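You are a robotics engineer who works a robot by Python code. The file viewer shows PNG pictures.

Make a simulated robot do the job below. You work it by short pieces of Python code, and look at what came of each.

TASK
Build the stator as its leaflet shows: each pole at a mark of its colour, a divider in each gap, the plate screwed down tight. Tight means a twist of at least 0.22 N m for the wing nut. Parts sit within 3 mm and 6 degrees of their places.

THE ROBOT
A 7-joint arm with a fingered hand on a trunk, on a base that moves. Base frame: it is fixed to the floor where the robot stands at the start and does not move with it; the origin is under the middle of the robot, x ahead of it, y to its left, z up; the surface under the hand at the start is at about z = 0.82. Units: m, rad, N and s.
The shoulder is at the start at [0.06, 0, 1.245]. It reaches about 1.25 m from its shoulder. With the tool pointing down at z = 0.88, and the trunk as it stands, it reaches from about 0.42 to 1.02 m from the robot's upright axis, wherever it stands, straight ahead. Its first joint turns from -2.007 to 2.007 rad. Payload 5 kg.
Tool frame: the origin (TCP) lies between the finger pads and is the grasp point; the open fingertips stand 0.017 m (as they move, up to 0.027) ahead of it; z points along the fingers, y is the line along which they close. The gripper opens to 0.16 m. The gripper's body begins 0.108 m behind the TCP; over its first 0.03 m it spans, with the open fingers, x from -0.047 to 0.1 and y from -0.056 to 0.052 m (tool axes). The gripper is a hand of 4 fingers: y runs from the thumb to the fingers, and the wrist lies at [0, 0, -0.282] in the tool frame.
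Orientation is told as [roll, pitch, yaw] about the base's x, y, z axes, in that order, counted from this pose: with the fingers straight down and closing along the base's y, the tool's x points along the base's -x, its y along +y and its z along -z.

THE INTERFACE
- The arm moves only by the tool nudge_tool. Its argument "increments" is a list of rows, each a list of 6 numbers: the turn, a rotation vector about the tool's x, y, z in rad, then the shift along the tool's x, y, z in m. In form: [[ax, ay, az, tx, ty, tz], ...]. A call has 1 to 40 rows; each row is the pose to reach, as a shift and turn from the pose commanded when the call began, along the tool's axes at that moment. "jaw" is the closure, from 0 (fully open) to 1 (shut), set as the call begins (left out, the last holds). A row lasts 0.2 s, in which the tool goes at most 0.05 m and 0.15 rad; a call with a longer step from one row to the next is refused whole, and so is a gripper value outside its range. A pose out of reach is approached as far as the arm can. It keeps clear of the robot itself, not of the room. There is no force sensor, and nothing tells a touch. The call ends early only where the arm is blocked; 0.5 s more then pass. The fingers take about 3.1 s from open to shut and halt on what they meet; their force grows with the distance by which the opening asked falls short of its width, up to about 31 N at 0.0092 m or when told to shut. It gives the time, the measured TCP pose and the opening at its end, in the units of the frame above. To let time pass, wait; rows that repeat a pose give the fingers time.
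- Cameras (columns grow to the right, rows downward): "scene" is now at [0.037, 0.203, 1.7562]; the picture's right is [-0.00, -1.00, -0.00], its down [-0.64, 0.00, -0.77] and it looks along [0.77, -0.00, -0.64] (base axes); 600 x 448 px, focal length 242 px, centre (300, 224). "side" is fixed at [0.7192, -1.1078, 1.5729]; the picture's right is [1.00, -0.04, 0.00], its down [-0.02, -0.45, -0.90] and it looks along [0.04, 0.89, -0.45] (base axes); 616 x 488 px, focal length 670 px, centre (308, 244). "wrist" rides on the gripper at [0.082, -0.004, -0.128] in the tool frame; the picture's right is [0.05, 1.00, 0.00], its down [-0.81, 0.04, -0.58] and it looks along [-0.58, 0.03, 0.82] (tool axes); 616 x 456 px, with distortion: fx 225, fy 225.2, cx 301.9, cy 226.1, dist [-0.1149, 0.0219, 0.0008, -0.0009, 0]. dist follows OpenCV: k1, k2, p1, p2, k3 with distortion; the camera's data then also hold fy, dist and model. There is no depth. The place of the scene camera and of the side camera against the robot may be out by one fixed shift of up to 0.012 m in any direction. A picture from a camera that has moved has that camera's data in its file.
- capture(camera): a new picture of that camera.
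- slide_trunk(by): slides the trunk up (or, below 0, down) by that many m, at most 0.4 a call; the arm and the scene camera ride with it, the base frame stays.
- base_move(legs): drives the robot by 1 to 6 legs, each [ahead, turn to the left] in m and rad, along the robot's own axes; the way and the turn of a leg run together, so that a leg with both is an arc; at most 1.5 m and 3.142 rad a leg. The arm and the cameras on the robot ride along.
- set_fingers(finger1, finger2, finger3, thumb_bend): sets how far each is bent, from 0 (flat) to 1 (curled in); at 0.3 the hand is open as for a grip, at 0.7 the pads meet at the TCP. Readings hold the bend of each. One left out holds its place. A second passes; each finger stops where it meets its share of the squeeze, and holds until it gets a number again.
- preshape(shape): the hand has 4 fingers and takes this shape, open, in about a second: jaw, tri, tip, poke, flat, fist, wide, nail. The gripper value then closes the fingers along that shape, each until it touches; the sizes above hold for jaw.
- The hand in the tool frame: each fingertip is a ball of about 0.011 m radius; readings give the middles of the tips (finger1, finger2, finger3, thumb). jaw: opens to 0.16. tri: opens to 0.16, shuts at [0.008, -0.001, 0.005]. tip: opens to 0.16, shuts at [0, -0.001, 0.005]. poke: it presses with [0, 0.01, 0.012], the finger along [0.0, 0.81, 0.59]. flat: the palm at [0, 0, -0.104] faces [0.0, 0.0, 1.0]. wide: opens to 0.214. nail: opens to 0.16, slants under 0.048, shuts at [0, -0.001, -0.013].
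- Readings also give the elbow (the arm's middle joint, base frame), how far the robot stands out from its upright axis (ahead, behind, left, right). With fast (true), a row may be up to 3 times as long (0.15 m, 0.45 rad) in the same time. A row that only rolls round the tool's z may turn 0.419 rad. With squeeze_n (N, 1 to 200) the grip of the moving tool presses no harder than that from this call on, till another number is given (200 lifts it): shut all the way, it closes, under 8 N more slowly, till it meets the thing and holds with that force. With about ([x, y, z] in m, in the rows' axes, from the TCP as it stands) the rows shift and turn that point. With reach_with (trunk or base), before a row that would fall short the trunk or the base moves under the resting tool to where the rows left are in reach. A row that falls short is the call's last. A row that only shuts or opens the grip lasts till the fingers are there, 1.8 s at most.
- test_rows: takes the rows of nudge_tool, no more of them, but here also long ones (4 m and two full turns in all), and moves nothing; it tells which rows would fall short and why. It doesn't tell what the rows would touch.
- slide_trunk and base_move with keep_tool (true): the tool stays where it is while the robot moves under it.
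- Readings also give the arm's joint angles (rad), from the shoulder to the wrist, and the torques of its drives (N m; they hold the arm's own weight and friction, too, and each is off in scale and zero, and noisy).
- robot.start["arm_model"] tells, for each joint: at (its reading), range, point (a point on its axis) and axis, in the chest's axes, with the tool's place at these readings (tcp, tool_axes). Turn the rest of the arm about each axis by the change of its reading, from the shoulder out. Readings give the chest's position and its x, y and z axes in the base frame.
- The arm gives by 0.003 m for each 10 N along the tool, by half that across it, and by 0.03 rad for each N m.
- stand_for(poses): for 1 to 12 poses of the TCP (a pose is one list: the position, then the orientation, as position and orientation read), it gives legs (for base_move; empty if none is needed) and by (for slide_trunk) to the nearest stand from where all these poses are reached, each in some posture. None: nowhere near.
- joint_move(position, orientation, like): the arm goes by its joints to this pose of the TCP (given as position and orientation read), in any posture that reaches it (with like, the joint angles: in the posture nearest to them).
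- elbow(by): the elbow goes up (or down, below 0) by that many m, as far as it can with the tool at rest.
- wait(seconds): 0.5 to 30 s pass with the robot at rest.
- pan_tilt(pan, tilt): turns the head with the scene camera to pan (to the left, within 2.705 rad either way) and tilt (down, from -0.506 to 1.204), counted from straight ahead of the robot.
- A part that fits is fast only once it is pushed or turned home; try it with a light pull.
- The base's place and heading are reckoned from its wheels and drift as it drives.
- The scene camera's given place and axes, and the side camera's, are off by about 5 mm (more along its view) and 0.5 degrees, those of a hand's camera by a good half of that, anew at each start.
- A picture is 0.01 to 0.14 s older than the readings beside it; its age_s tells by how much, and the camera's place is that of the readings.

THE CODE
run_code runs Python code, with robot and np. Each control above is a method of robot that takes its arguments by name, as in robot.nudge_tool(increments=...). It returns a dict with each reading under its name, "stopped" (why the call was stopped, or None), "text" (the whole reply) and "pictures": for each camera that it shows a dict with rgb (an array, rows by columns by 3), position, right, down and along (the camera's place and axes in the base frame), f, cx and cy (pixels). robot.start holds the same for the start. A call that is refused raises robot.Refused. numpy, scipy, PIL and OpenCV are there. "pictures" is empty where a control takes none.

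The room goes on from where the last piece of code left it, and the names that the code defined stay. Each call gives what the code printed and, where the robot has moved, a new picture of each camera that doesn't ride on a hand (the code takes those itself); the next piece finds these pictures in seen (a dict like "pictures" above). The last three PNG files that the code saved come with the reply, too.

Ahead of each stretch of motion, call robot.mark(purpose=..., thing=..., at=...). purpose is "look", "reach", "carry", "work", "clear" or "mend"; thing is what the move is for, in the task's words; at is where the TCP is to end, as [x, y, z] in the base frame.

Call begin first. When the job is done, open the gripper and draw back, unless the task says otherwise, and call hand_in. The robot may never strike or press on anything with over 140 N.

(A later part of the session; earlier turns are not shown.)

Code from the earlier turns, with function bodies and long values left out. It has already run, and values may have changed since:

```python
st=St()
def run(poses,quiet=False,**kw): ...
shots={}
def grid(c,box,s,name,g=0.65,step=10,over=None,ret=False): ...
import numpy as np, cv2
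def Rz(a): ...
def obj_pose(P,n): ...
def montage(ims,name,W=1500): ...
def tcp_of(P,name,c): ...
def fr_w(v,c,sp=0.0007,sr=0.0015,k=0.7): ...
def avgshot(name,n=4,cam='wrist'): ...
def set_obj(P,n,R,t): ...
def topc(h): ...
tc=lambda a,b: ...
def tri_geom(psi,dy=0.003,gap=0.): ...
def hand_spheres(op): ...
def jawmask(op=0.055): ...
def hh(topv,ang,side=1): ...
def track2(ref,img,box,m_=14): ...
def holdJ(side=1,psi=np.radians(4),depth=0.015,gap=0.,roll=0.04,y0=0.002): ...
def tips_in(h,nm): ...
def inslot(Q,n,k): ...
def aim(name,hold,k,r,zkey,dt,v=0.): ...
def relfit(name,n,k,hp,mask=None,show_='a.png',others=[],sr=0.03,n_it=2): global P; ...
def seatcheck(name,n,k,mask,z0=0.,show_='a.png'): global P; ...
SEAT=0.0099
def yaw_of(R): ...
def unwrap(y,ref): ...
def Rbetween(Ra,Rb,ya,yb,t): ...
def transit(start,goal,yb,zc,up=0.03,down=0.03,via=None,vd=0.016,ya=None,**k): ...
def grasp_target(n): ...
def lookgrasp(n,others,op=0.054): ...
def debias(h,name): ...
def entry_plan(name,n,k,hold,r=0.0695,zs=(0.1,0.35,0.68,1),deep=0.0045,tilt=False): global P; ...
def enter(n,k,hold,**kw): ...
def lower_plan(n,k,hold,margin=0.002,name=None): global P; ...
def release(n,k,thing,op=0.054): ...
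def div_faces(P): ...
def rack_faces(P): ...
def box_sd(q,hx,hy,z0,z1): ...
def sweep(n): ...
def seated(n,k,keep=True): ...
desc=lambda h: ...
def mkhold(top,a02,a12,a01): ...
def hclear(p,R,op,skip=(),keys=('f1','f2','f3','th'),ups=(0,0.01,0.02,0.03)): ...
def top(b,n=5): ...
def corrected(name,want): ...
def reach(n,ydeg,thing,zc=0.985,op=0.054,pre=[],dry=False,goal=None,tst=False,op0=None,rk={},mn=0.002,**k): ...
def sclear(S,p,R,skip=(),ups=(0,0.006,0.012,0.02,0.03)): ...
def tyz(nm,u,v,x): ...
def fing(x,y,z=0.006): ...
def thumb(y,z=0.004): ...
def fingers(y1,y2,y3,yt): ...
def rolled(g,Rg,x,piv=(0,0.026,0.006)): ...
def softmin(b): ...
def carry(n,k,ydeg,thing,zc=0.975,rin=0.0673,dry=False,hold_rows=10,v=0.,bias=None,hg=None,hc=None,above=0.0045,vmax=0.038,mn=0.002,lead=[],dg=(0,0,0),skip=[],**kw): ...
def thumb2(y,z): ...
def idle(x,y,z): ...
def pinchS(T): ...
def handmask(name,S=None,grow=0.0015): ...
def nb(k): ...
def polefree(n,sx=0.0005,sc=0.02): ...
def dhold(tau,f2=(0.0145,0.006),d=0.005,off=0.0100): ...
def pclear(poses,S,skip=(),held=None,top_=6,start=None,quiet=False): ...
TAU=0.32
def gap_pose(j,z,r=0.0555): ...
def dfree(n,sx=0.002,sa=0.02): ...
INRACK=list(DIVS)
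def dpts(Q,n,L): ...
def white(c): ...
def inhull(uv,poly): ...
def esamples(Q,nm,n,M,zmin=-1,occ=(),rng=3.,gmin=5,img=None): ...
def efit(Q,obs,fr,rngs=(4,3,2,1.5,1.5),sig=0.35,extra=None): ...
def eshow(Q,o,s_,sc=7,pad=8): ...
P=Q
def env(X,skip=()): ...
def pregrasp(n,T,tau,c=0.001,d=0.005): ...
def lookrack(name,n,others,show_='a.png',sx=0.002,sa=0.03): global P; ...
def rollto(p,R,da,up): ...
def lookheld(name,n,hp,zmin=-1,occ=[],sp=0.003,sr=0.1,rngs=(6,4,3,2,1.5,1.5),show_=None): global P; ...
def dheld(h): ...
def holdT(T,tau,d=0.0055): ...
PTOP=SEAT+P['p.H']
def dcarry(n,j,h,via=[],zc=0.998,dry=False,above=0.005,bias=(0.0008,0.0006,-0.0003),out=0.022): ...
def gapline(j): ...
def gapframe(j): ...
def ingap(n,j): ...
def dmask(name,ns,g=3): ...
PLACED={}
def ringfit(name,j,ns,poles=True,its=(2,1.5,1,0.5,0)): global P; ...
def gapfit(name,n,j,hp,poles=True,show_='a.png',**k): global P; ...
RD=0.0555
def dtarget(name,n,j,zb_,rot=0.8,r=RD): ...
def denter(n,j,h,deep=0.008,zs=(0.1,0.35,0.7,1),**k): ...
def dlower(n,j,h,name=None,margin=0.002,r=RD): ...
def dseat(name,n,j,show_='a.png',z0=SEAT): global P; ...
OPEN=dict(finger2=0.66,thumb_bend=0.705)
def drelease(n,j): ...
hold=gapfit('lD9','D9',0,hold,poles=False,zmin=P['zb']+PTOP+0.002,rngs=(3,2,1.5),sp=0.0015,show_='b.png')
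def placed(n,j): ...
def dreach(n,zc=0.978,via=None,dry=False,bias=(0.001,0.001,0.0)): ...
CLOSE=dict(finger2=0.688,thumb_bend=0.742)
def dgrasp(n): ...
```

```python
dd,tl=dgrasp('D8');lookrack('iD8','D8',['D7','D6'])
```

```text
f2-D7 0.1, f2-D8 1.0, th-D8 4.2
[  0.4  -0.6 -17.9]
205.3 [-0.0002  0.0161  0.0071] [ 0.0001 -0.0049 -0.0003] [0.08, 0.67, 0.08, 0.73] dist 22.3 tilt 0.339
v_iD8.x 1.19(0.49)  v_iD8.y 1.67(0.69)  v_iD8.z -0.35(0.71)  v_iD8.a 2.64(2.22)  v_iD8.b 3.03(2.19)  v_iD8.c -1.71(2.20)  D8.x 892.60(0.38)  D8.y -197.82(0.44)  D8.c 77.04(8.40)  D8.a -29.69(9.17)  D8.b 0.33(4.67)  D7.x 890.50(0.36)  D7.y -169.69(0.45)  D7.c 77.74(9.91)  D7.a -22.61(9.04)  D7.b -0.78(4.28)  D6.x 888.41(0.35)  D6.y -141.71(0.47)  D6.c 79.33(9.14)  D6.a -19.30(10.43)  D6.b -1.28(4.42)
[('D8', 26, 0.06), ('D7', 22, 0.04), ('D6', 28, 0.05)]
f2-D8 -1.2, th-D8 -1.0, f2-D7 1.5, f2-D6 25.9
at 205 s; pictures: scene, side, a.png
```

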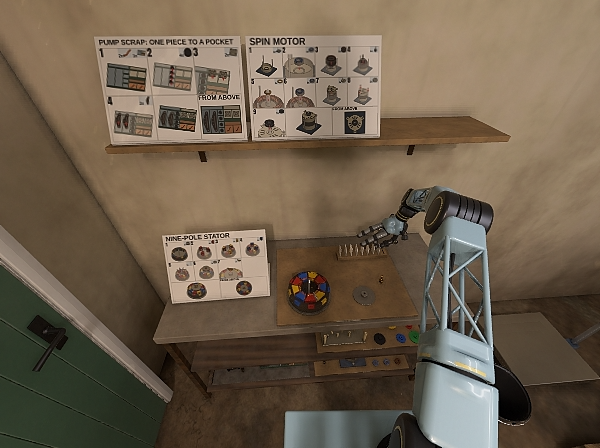

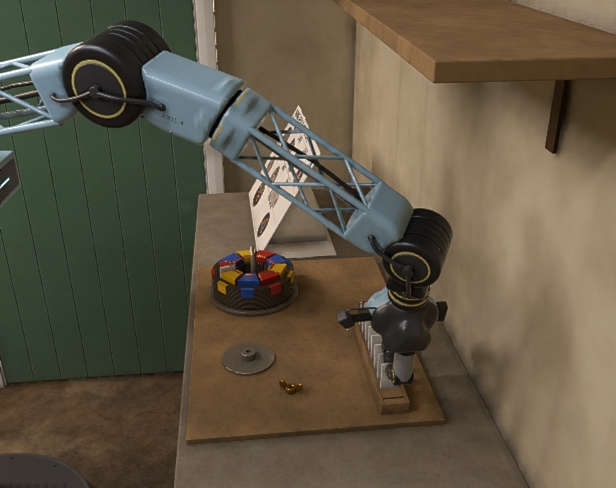

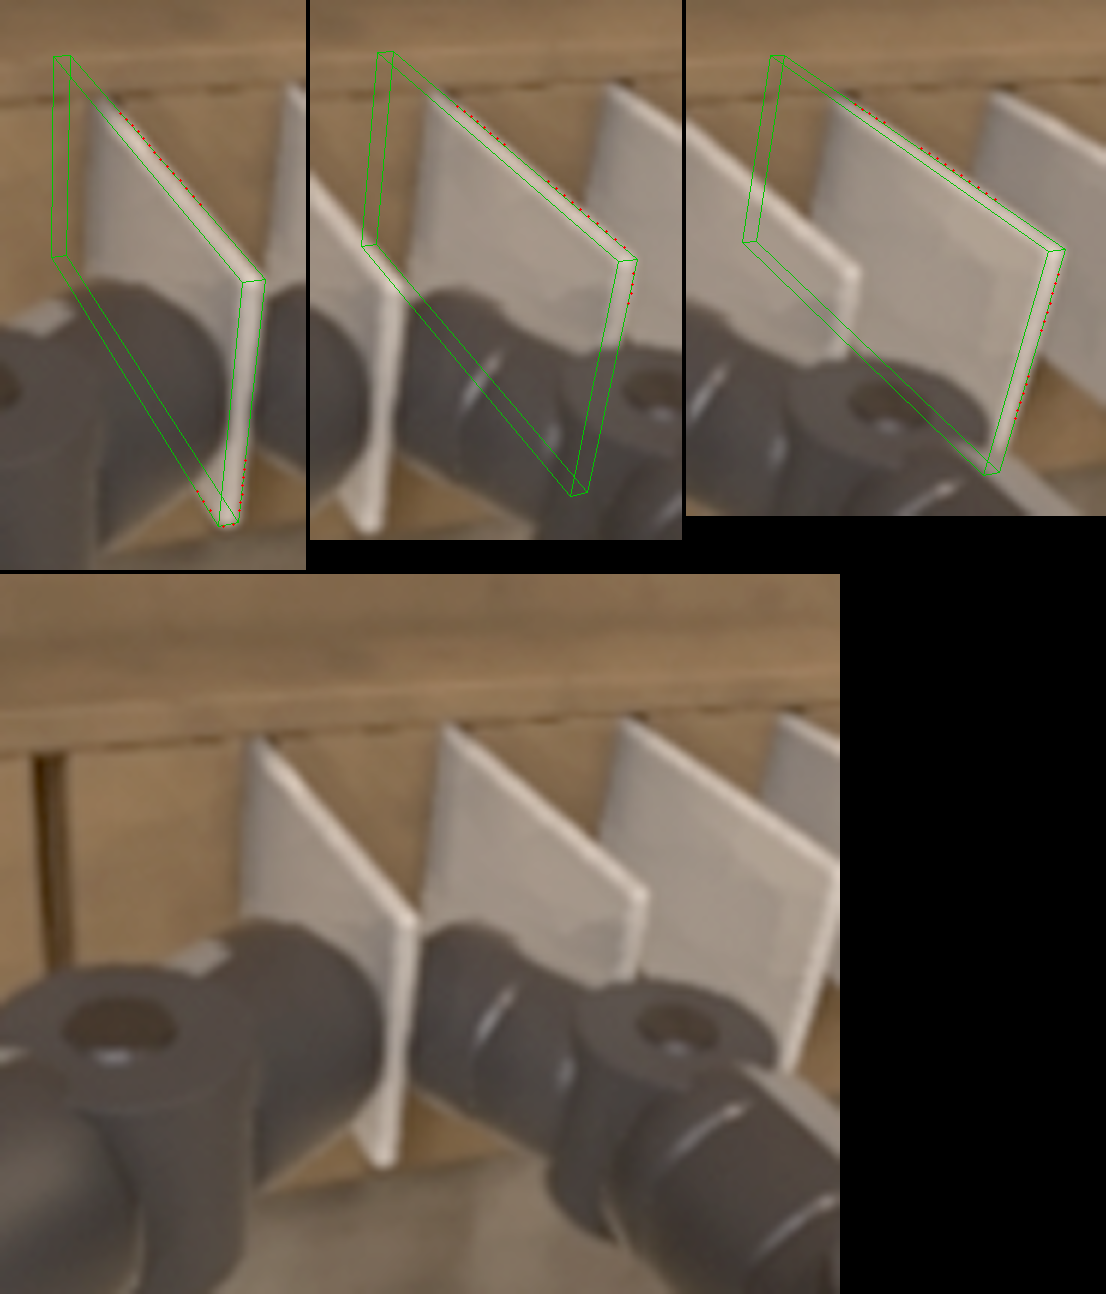

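```python
hD=holdT(st.last['fingertips'],0.33)
if dcarry('D8',1,hD,bias=(0.0007,0.001,0.0008)): hold=gapfit('eD8','D8',1,hD)
```

```text
clear: f2-D7 3.6@0, held-B1 4.9@15, held-Y1 5.1@15, held-ring 14.9@15, held-D7 15.5@4, held-D9 24.8@15 | rows 16
t 208.9 pos [0.6351, 0.1094, 0.9719] ori [0.336, 0.0, 1.119] err mm [ 1.8  0.9 -1.8] rot [0.0026 0.0054 0.002 ] open 0.111 stopped None
  q [0.195, 0.761, 0.4, 1.812, -0.112, 0.895, -2.468] tau [-0.8, -40.18, 3.17, -7.09, 0.85, 0.45, 0.27]
  tips [[0.0298, 0.1171, -0.0088], [-0.0002, 0.0161, 0.0071], [-0.0298, 0.1176, -0.0094], [0.0001, -0.0049, -0.0003]] bend [0.08, 0.67, 0.08, 0.74]
eD8 tilt 0.337 (tips 0.339, dist 22.3) swing -0.002 yaw -0.009 finger [ 0.5  9.8 -8. ] thumb [  0.4 -12.5  -7.9] n 64 res 0.05
dev [ 1.   1.9 -0.8  2.7  2.9  1.8] res [2.9, 3.8, 3.1]
eD8 tilt 0.336 (tips 0.339, dist 22.3) swing -0.001 yaw -0.008 finger [ 0.7  9.9 -8.2] thumb [  0.5 -12.4  -8.2] n 64 res 0.05
gap 1 (w 5.9/7.0): bottom outer [71.3 -0.2  6.1] inner [38.9 -0.3  6.1] | top outer [71.3 -0.4 75.7] inner [38.9 -0.5 75.7]
at 209 s; pictures: scene, side, a.png
```

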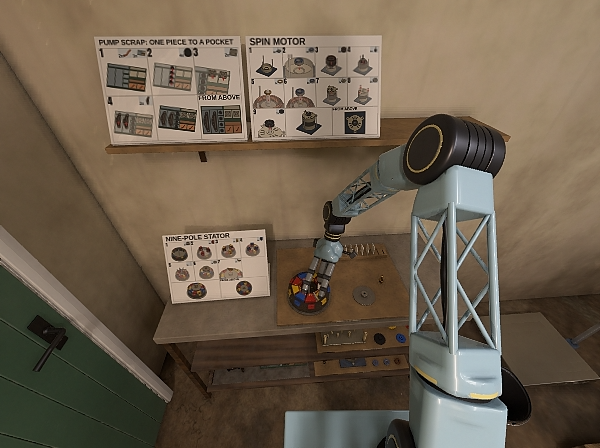

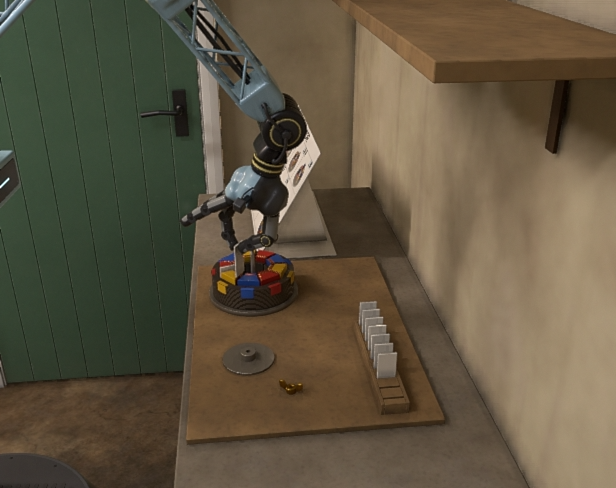

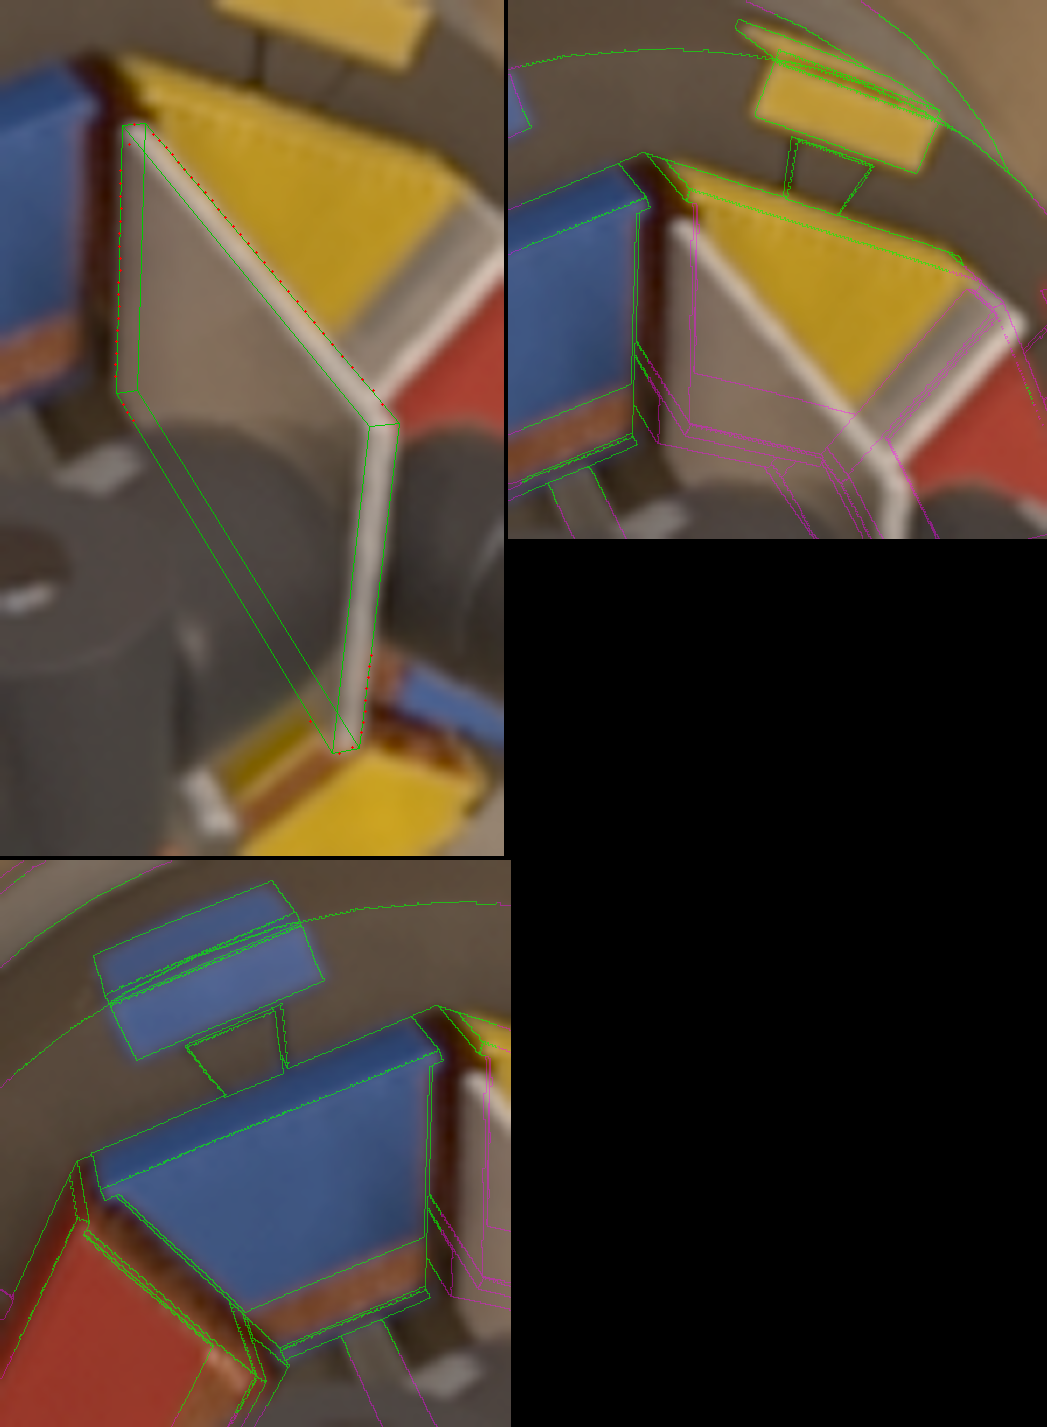

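```python
def dinsert(n,j,h,margin=0.002,r=RD,name=None):
    name=name or 'e'+n;T=np.array(st.last['fingertips']);q=(T[[1,3]]-h[1])@h[0];low=min(q[0,2]-0.011,q[1,2]-0.012)
    S=pinchS(T);p0,R0=tcp_of(P,name,shots[name]);pc,Rc=shots[name]['cmd']
    for extra in np.arange(0,0.012,0.0005):
        p,R,z0,rv=dtarget(name,n,j,-(low-margin-extra),r=r);b=sclear(S,p0+p-pc,R@Rc.T@R0,skip=[n],ups=(0,))
        if min(b.values())>0.0012: break
    d=p-st.p;print('down',np.round(d*1e3,1),'turn',np.round(rv*1e3),'left',round((P['p.H']-(low-margin-extra))*1e3,1),top(b,3))
    zs=[0.02,0.08,0.19,0.38,0.62,0.84,0.96,1] if z0>0 else [0.12,0.38,0.7,0.92,1]
    return [(np.r_[p[:2],st.p[2]+d[2]*z],R) for z in zs]
run(dinsert('D8',1,hold),quiet=True);avgshot('lD8',4);h2,_=lookheld('lD8','D8',hold,zmin=P['zb']+PTOP+0.002,rngs=(3,2,1.5),sp=0.0015)
X=drelease('D8',1)
```

```text
down [  0.1  -0.5 -53.5] turn [ 1.  2. -3.] left 11.1 th-B1 2.6, f2-Y1 4.5, th-Y1 9.3
lD8 tilt 0.335 (tips 0.339, dist 22.3) swing 0.021 yaw 0.005 finger [ 0.9 10.  -8.3] thumb [  0.7 -12.3  -8.2] n 21 res 0.05
211.8 [-0.0002, 0.0161, 0.0071] [-0.0003, -0.0102, 0.003]
dev [-0.3  2.   1.7  2.   1.2  4.1] res [2.5, 3.5, 2.1]
gap 1 (w 5.9/7.0): bottom outer [ 73.    0.1 -58.1] inner [ 40.6   0.  -58.1] | top outer [73.  -0.7 11.5] inner [40.5 -0.8 11.5]
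sd z 1.33 n 17
at 212 s; pictures: scene, side, a.png
```

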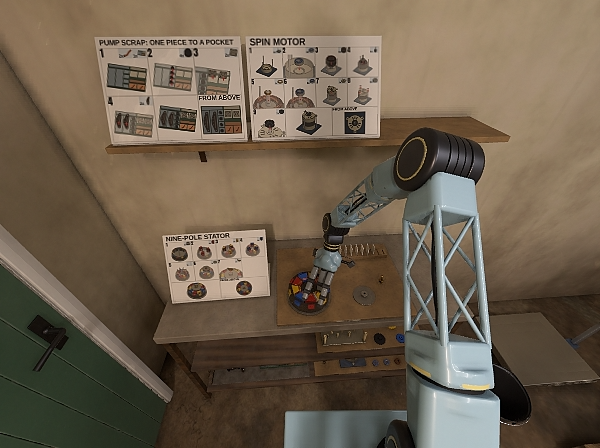

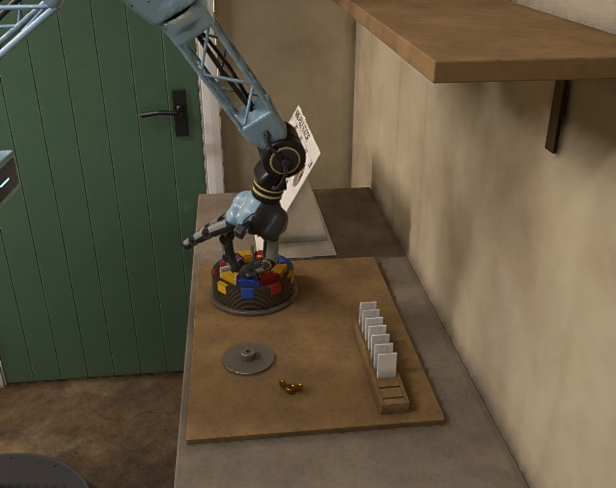

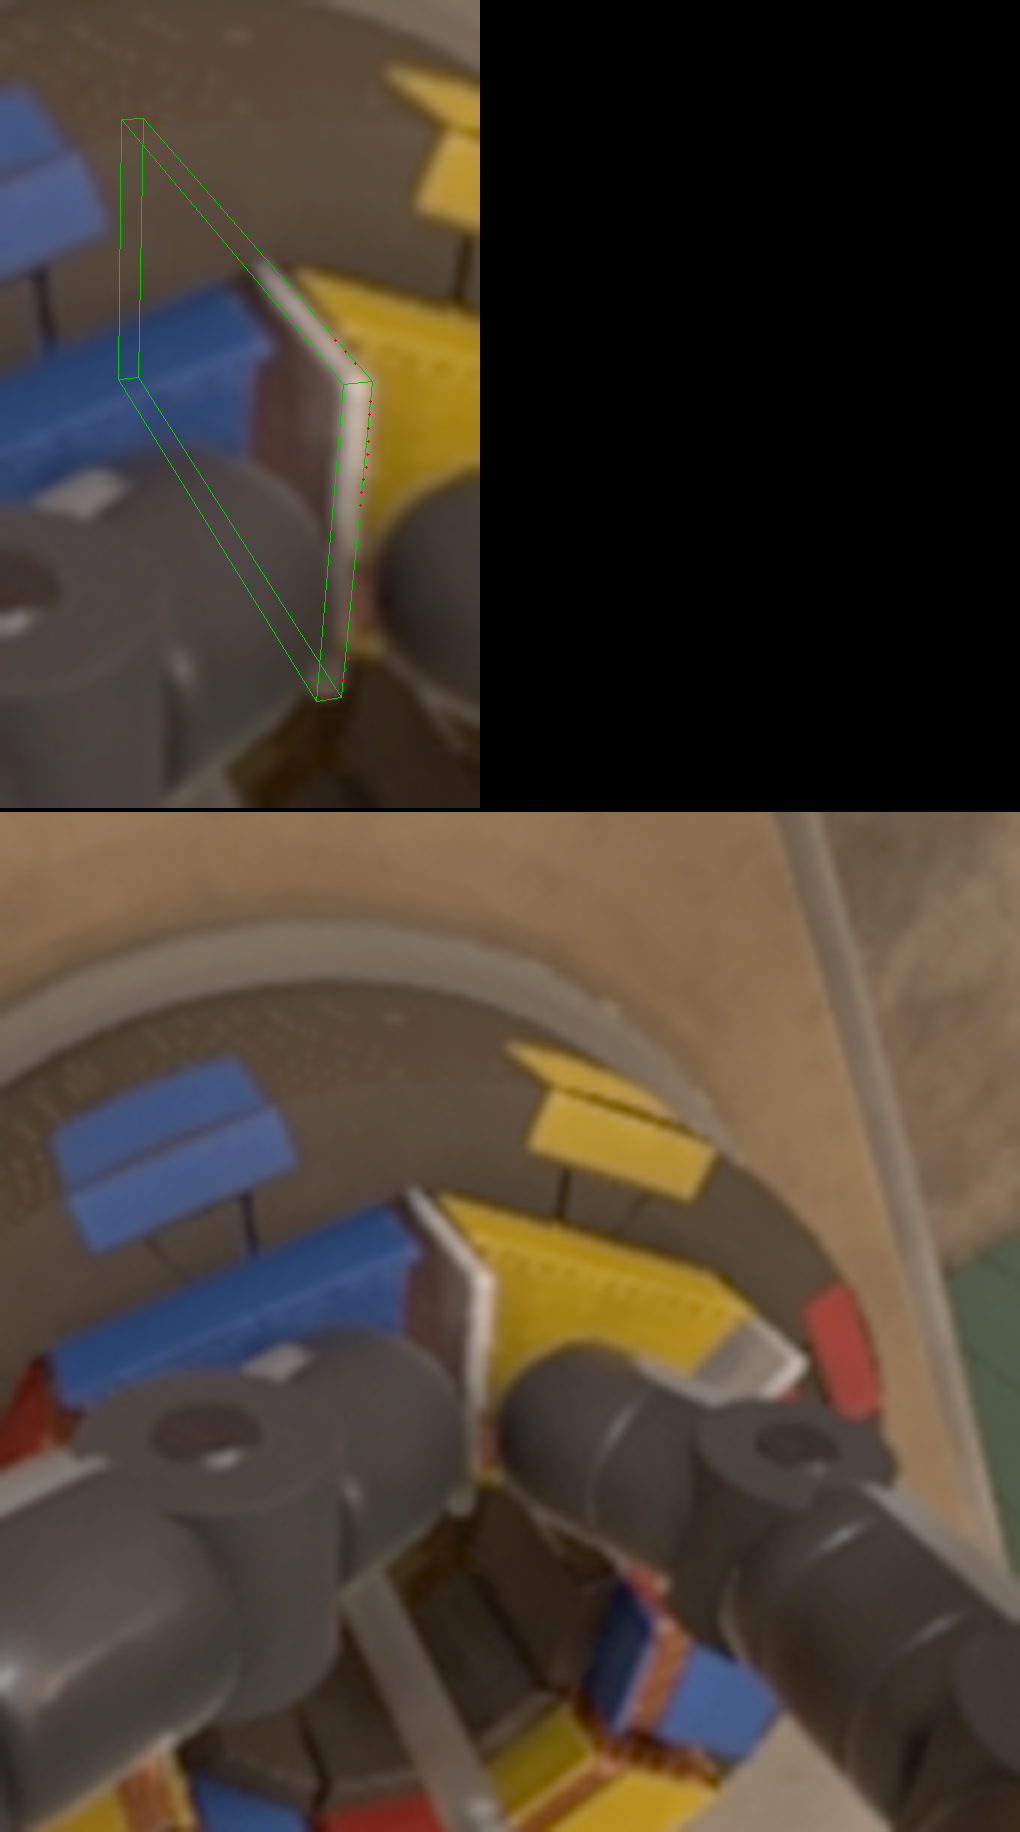

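```python
placed('D8',1)
st.last=dict(st.last);T0=st.last['fingertips'];st.last['fingertips']=[T0[0],[0,0.0185,0.006],T0[2],[0,-0.012,0.004]]
dreach('D7',bias=(0.0008,0.0015,0.0));print(st.last['fingertips'],st.last['bend'])
```

```text
clear: f2-D7 5.4@13, th-D7 6.0@13, th-D8 8.3@0, f2-D6 9.8@13, th-B1 9.9@0, f2-D8 10.7@0 | rows 14
v_gD7.x 0.55(0.39)  v_gD7.y 2.09(0.56)  v_gD7.z 0.78(0.57)  v_gD7.a 2.63(2.18)  v_gD7.b 2.36(2.16)  v_gD7.c 0.83(2.12)  D7.x 890.36(0.35)  D7.y -169.75(0.43)  D7.c 78.01(7.73)  D7.a -29.19(8.04)  D7.b -0.94(4.53)  D6.x 888.32(0.34)  D6.y -141.64(0.43)  D6.c 81.41(8.20)  D6.a -24.04(8.56)  D6.b -0.66(4.31)  D5.x 886.60(0.32)  D5.y -113.90(0.46)  D5.c 70.52(8.14)  D5.a -44.00(9.99)  D5.b -1.16(4.36)  D4.x 884.91(0.33)  D4.y -86.03(0.47)  D4.c 67.03(8.48)  D4.a -55.80(11.04)  D4.b -0.86(4.30)
[('D7', 37, 0.07), ('D6', 29, 0.06), ('D5', 35, 0.06), ('D4', 40, 0.11)]
th-D7 5.4, f2-D7 6.8, f2-D6 7.3, th-D6 32.9
[[0.0298, 0.1171, -0.0088], [0.0002, 0.0191, 0.0077], [-0.0298, 0.1176, -0.0094], [0.0002, -0.0131, 0.0042]] [0.08, 0.66, 0.08, 0.7]
at 215 s; pictures: scene, side, a.png
```

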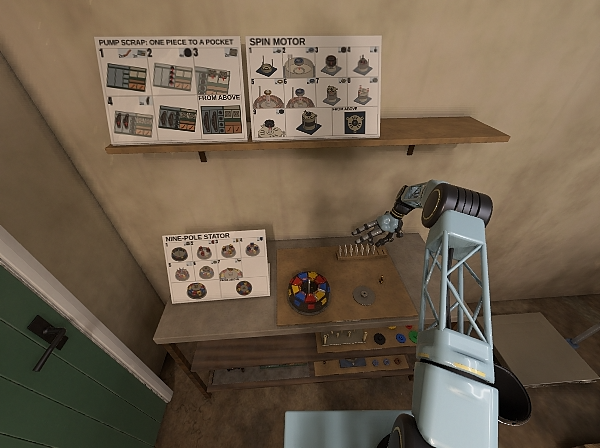

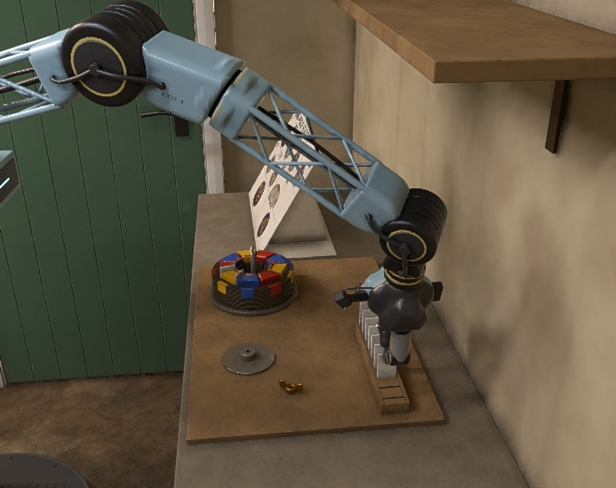

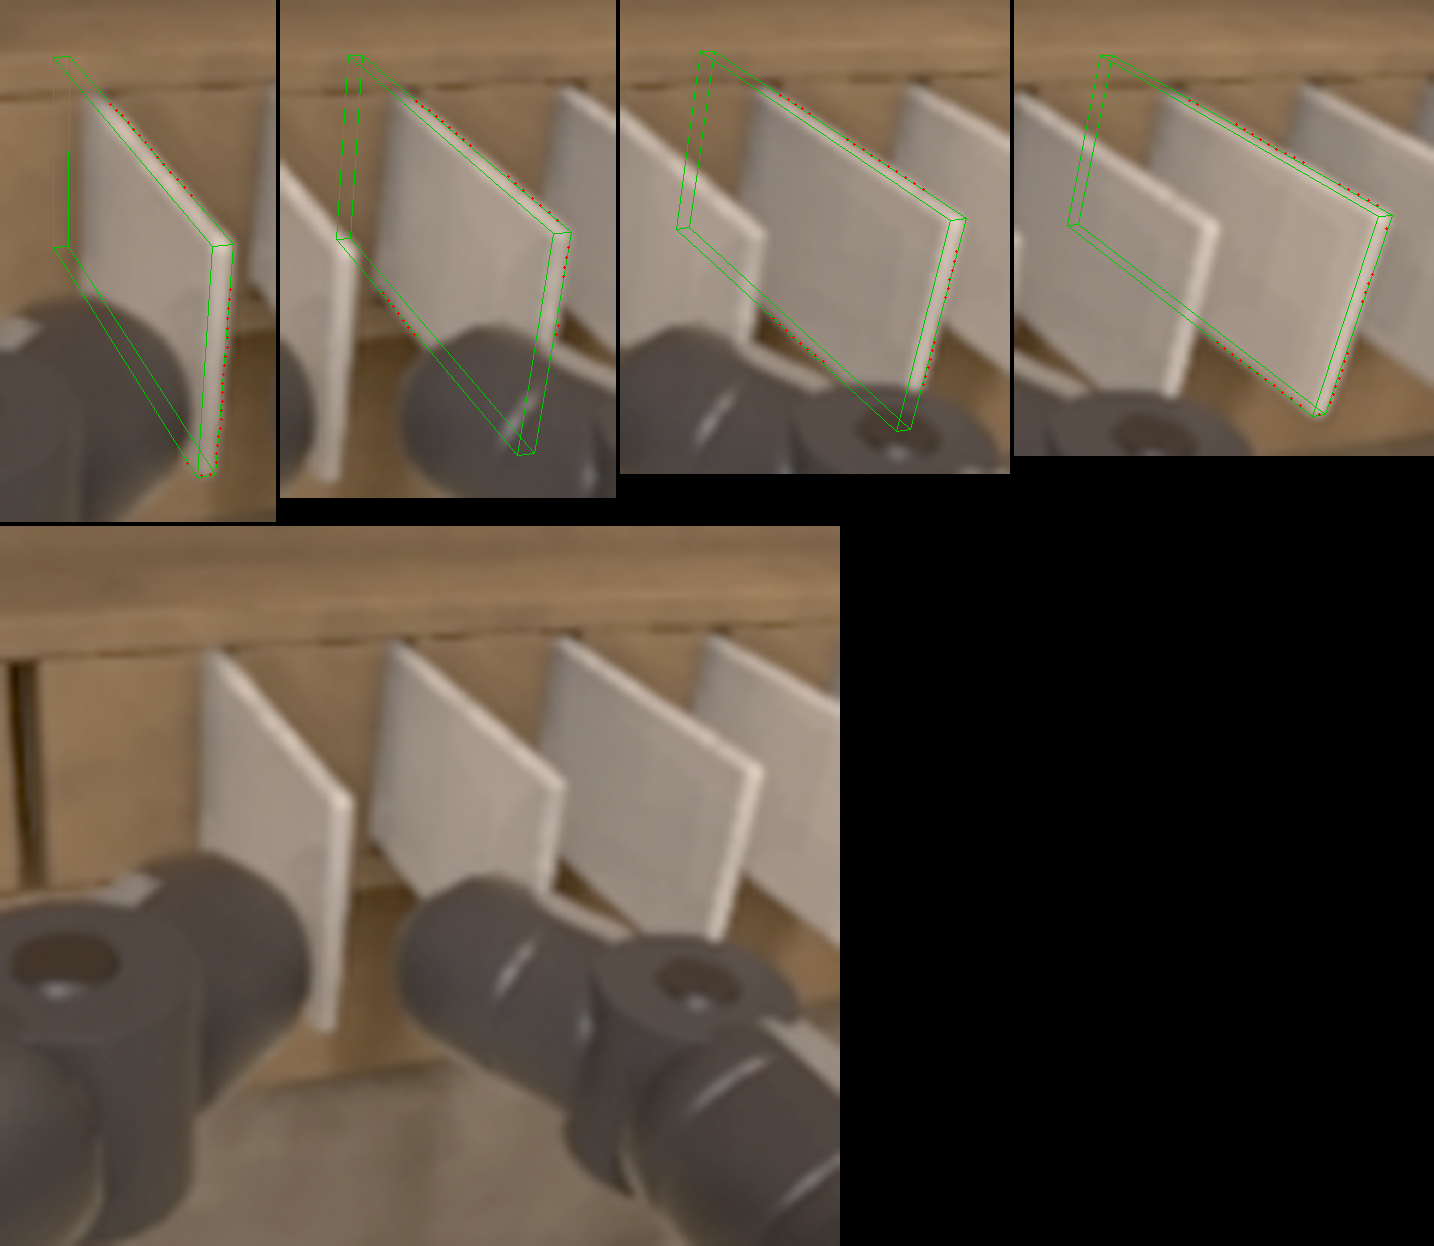

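```python
def lookrack(name,n,others,show_='a.png',sa=0.005):
    global P
    c=shots[name];f_=fr_w(name,c);P.update({a:b[0] for a,b in f_.items()});M=handmask(name,grow=0.001)
    fr={a:(b[0],b[1]*1.5) for a,b in f_.items()}
    for o in [n]+others:
        k=int(o[1])-5;fr.update({o+'.x':(0.8864-0.00203*0-0.00203*(-k),0.0004),o+'.y':(-0.11365-0.02793*k,0.0003),o+'.a':(-0.0245,sa if o!=n else 2*sa),o+'.b':(0,0.004),o+'.c':(0.073,0.008)})
    obs=[dict(v=name,n=d,M=M,zmin=P['zb']+0.021,occ=[e for e in INRACK if e!=d and abs(int(e[1])-int(d[1]))<3]) for d in [n]+others]
    P,sd,out=efit(P,obs,fr);print('dev',np.round([P['v_%s.%s'%(name,k)]*1e3 for k in 'xyzabc'],1),'lean',[round(P[o+'.a']*1e3) for o in [n]+others],[(o['n'],len(r),round(float(np.median(np.abs(r))),2)) for o,s,r in out])
    if show_: montage([eshow(P,o,s,6) for o,s,r in out[:2]]+[np.array(grid(c,(250,140,390,260),5,None,step=0,ret=True))],show_)
for nm,n,o in (('gD7','D7',['D6','D5','D4','D3']),): lookrack(nm,n,o)
TOPEN=[[0.03,0.117,-0.009],[0,0.019,0.0063],[-0.03,0.117,-0.009],[0,-0.0128,0.004]]
def dreach(n,zc=0.978,via=None,dry=False,bias=(0.0008,0.0015,0.0)):
    T=TOPEN;g=pregrasp(n,T,TAU);goal=(g[0]+[0,0,0.017]-np.array(bias),g[1])
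    pl,yb=transit((st.p,st.R),goal,0.07,zc,up=0.025,down=0.018,via=via,vd=0.014);m=pclear(pl[1:],pinchS(T),start=pl[0])
    if dry or m<0.003: return False
    robot.mark(purpose='reach',thing='divider',at=[float(a) for a in g[0]])
    run(pl,quiet=True);st.yaw=yb;avgshot('g'+n,6);k=int(n[1]);print(st.last['fingertips'][1::2]);lookrack('g'+n,n,['D%d'%i for i in range(k-1,max(0,k-5),-1)]);return True
def dgrasp(n,close=None,d=0.005):
    T=TOPEN;g=pregrasp(n,T,TAU,d=d);print(top(sclear(pinchS(T),*g),3));gc=corrected('g'+n,g);print(np.round((gc[0]-st.p)*1e3,1))
    run([(st.p+(gc[0]-st.p)*np.array([min(1,a*2.5),min(1,a*2.5),a]),gc[1]) for a in (0.25,0.65,0.92,1)],quiet=True)
    r=robot.set_fingers(**(close or CLOSE));st.last=r;T=np.array(r['fingertips']);d=T[1]-T[3];print(r['time_s'],T[1],T[3],r['bend'],'dist %.1f tilt %.3f'%(np.linalg.norm(d)*1e3,np.arctan2(d[2],d[1])))
    avgshot('i'+n,4);return np.linalg.norm(d),np.arctan2(d[2],d[1])
```

```text
dev [0.5 1.9 0.3 2.8 3.2 0.7] lean [-22, -21, -28, -32, -21] [('D7', 37, 0.07), ('D6', 28, 0.05), ('D5', 32, 0.12), ('D4', 40, 0.19), ('D3', 37, 0.06)]
at 215 s; pictures: a.png
```

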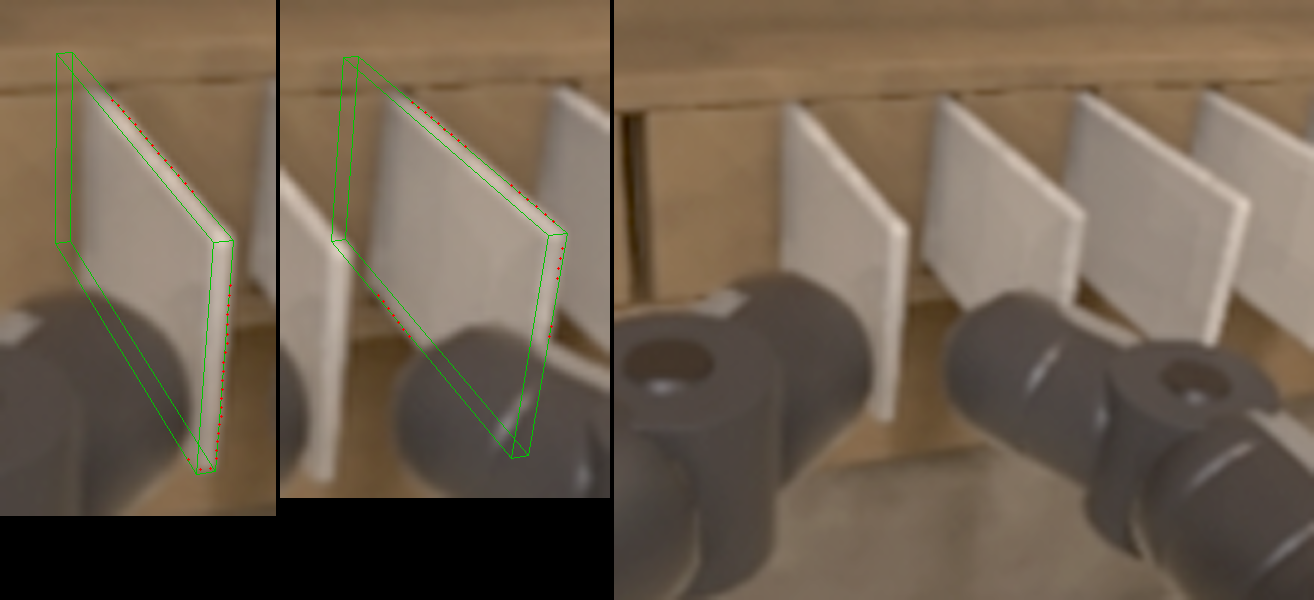

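```python
lookrack.__defaults__=('a.png',0.012)
def dmove(n,j,via=[],close=None,**k):
    dd,tl=dgrasp(n,close)
    if not (0.0205<dd<0.0243 and 0.05<tl<0.45): print('CHECK PINCH');return None
    hD=holdT(st.last['fingertips'],tl*0.9+0.025,d=0.0065)
    if dcarry(n,j,hD,via=via,bias=k.pop('bias',(0.0007,0.001,0.0)),**k): return gapfit('e'+n,n,j,hD)
hold=dmove('D7',6,via=[(0.715,0.17),(0.695,0.215)])
```

```text
f2-D6 0.5, f2-D7 1.0, th-D7 5.1
[  0.1  -1.  -17.1]
217.9 [0.     0.0165 0.007 ] [ 0.     -0.0047 -0.0002] [0.08, 0.67, 0.08, 0.74] dist 22.4 tilt 0.327
clear: f2-D6 4.0@0, held-R1 4.4@17, held-Y3 4.7@17, held-D6 10.9@4, held-ring 14.9@17, held-D5 20.5@4 | rows 18
t 222.1 pos [0.6633, 0.2156, 0.9744] ori [0.323, -0.001, 1.467] err mm [-1.1 -0.5  0.9] rot [0.0013 0.0032 0.001 ] open 0.1111 stopped None
  q [0.007, 0.848, 0.429, 1.627, -0.213, 1.028, -2.564] tau [-0.78, -42.57, 3.79, -8.42, 0.73, 0.35, 0.34]
  tips [[0.0298, 0.1171, -0.0088], [0.0, 0.0165, 0.007], [-0.0298, 0.1176, -0.0094], [0.0, -0.0047, -0.0002]] bend [0.08, 0.67, 0.08, 0.74]
eD7 tilt 0.343 (tips 0.327, dist 22.4) swing -0.007 yaw -0.006 finger [-0.1 10.  -7.5] thumb [ -0.  -12.4  -7.8] n 58 res 0.11
dev [-1.8  0.6  0.9 -3.9  0.3  0.9] res [3.7, 3.4, 4.2]
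eD7 tilt 0.343 (tips 0.327, dist 22.4) swing -0.007 yaw -0.005 finger [-0.  10.  -7.6] thumb [  0.1 -12.3  -8. ] n 58 res 0.11
gap 6 (w 4.1/4.3): bottom outer [70.3  1.1  7. ] inner [37.9  0.9  7.3] | top outer [71.1  2.8 76.5] inner [38.6  2.6 76.9]
at 222 s; pictures: scene, side, a.png
```

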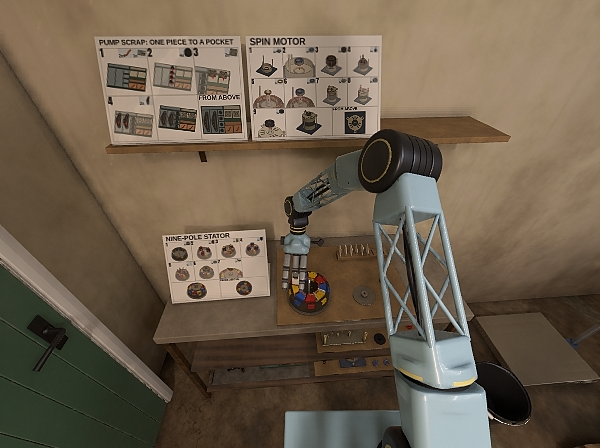

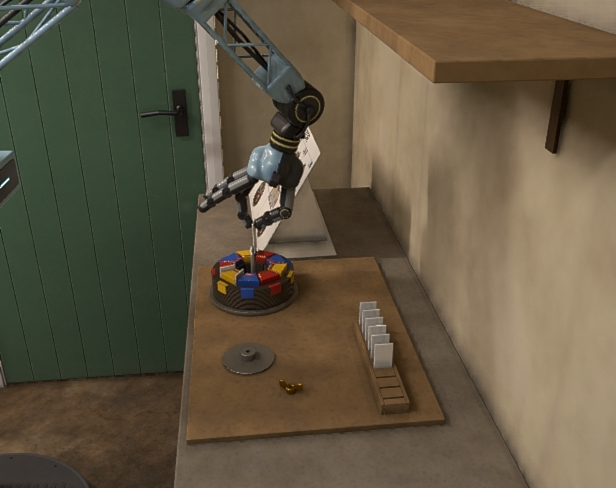

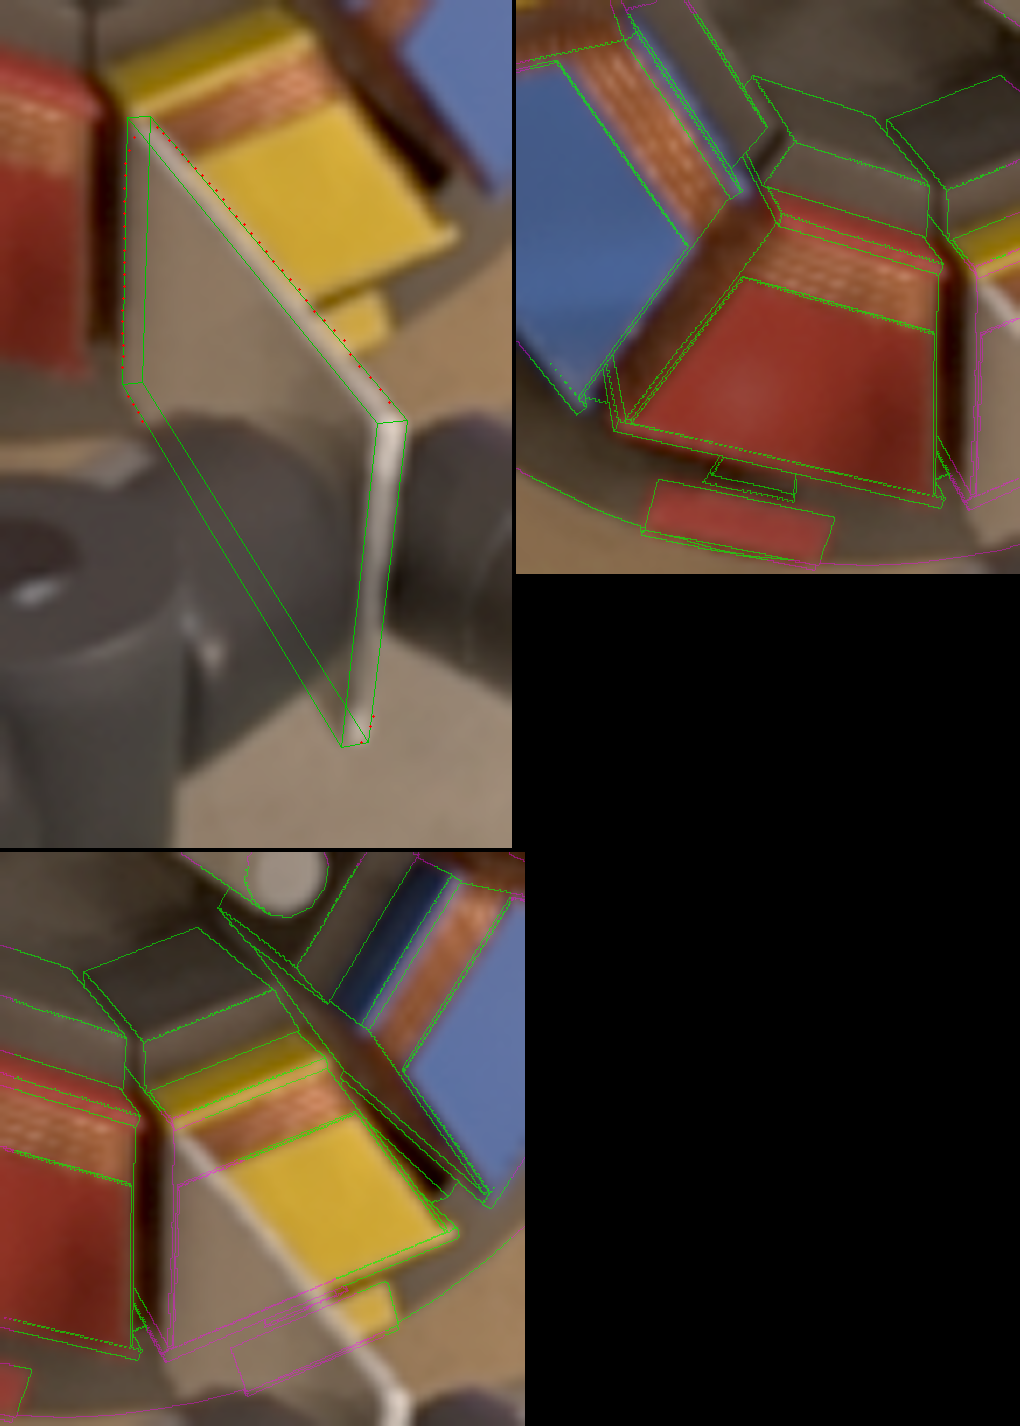

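```python
hold=denter('D7',6,hold,deep=0.006,zs=(0.05,0.25,0.55,0.85,1))
```

```text
shift [  2.3   0.6 -13.3] turn [10.9 17.8 -4.6]
fD7 tilt 0.330 (tips 0.327, dist 22.4) swing -0.020 yaw -0.007 finger [ 0.2 10.  -7.8] thumb [  0.2 -12.4  -7.9] n 31 res 0.08
dev [ 0.4  2.1  0.2  0.6 -0.7 -0.7] res [3.7, 3.6, 4.0]
fD7 tilt 0.331 (tips 0.327, dist 22.4) swing -0.021 yaw -0.007 finger [ 0.3 10.1 -7.9] thumb [  0.3 -12.3  -8. ] n 32 res 0.08
gap 6 (w 3.9/4.0): bottom outer [72.7 -1.2 -6.7] inner [40.3 -1.4 -6.3] | top outer [73.5 -1.7 62.9] inner [41.1 -1.9 63.3]
at 224 s; pictures: scene, side, a.png
```

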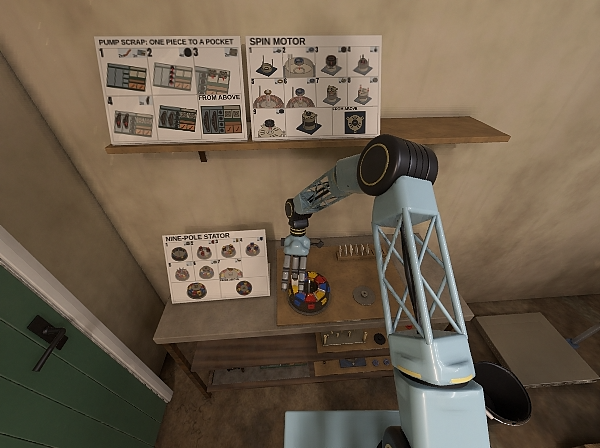

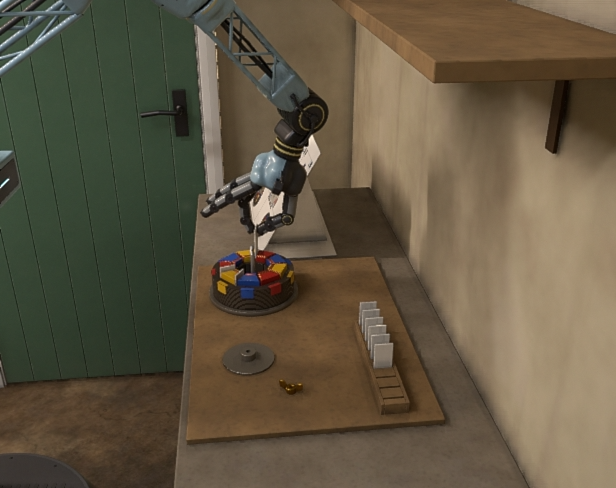

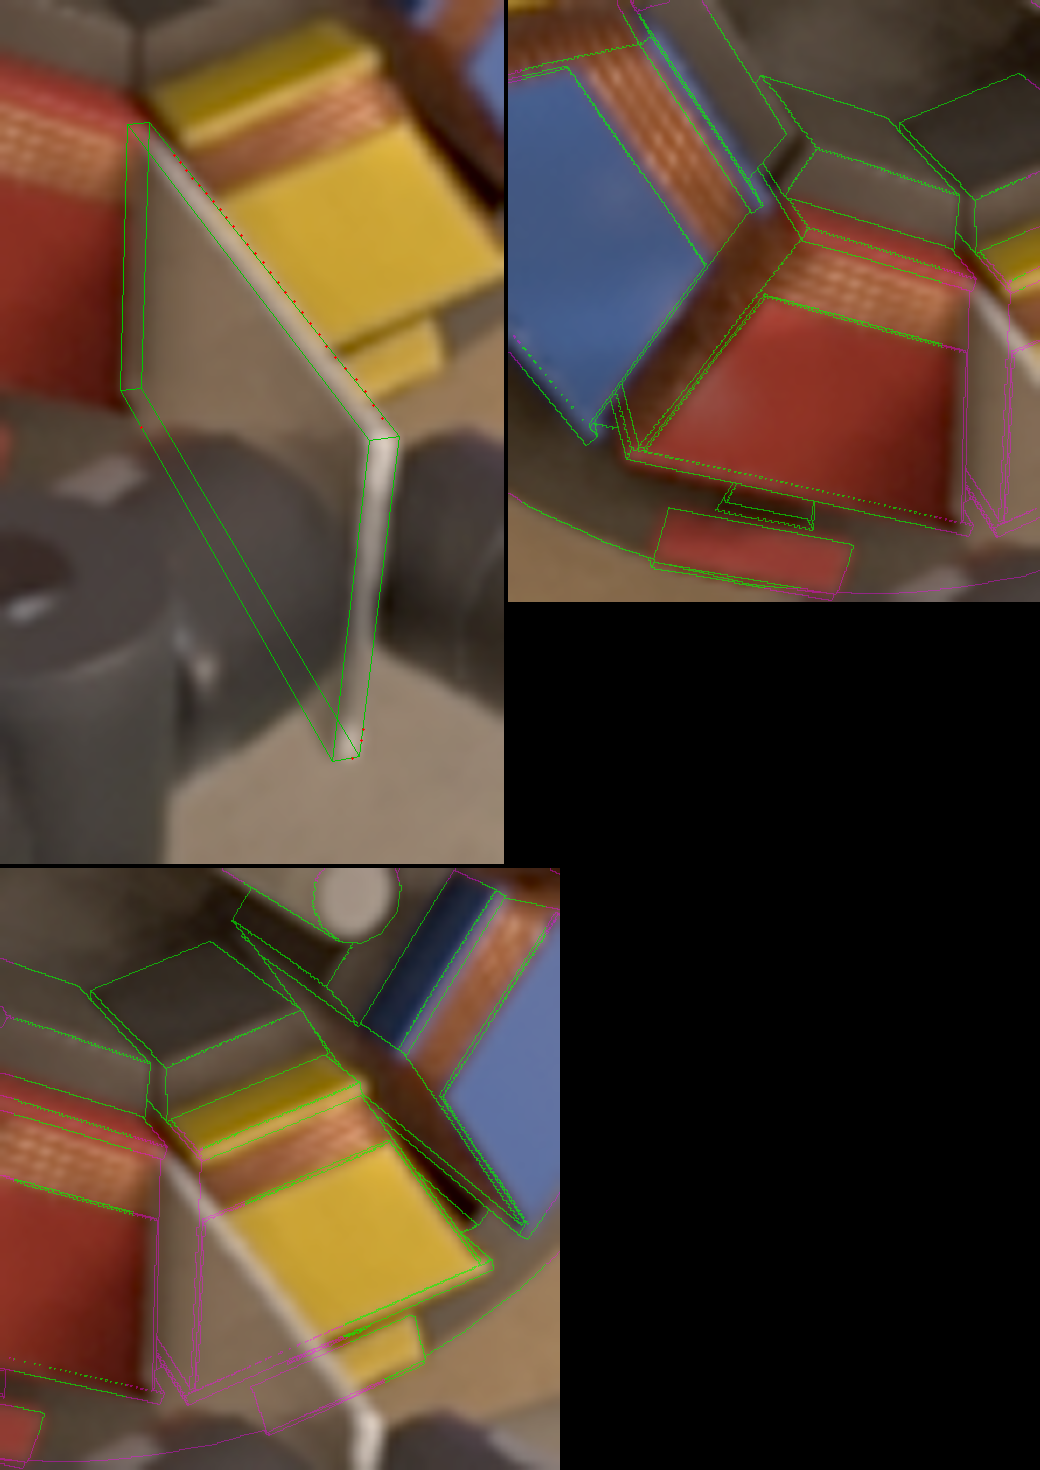

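```python
def soften(pl,f=0.6):
    return [(np.r_[st.p[:2]+(p[:2]-st.p[:2])*f,p[2]],R) for p,R in pl]
def dfinish(n,j,h,name=None,f=0.6,r=RD):
    run(soften(dinsert(n,j,h,name=name,r=r),f),quiet=True);avgshot('l'+n,4);h2,_=lookheld('l'+n,n,h,zmin=P['zb']+PTOP+0.002,rngs=(3,2,1.5),sp=0.0015)
    return drelease(n,j)
X=dfinish('D7',6,hold,name='fD7')
```

```text
down [ -1.8  -1.4 -41.1] turn [ 8. -7. -3.] left 10.9 th-R1 2.6, f2-Y3 4.7, th-Y3 8.5
lD7 tilt 0.339 (tips 0.327, dist 22.4) swing -0.013 yaw -0.013 finger [ 0.2 10.1 -7.8] thumb [  0.4 -12.3  -8. ] n 11 res 0.04
226.2 [0.0, 0.0165, 0.007] [0.0004, -0.01, 0.0028]
dev [ 0.5  2.   3.1  1.6 -0.8  2.6] res [3.3, 3.3, 3.2]
gap 6 (w 3.9/4.0): bottom outer [ 74.4   0.1 -53. ] inner [ 42.  -0. -53.] | top outer [74.5 -0.  16.6] inner [42.1 -0.2 16.6]
sd z 1.61 n 10
at 226 s; pictures: scene, side, a.png
```

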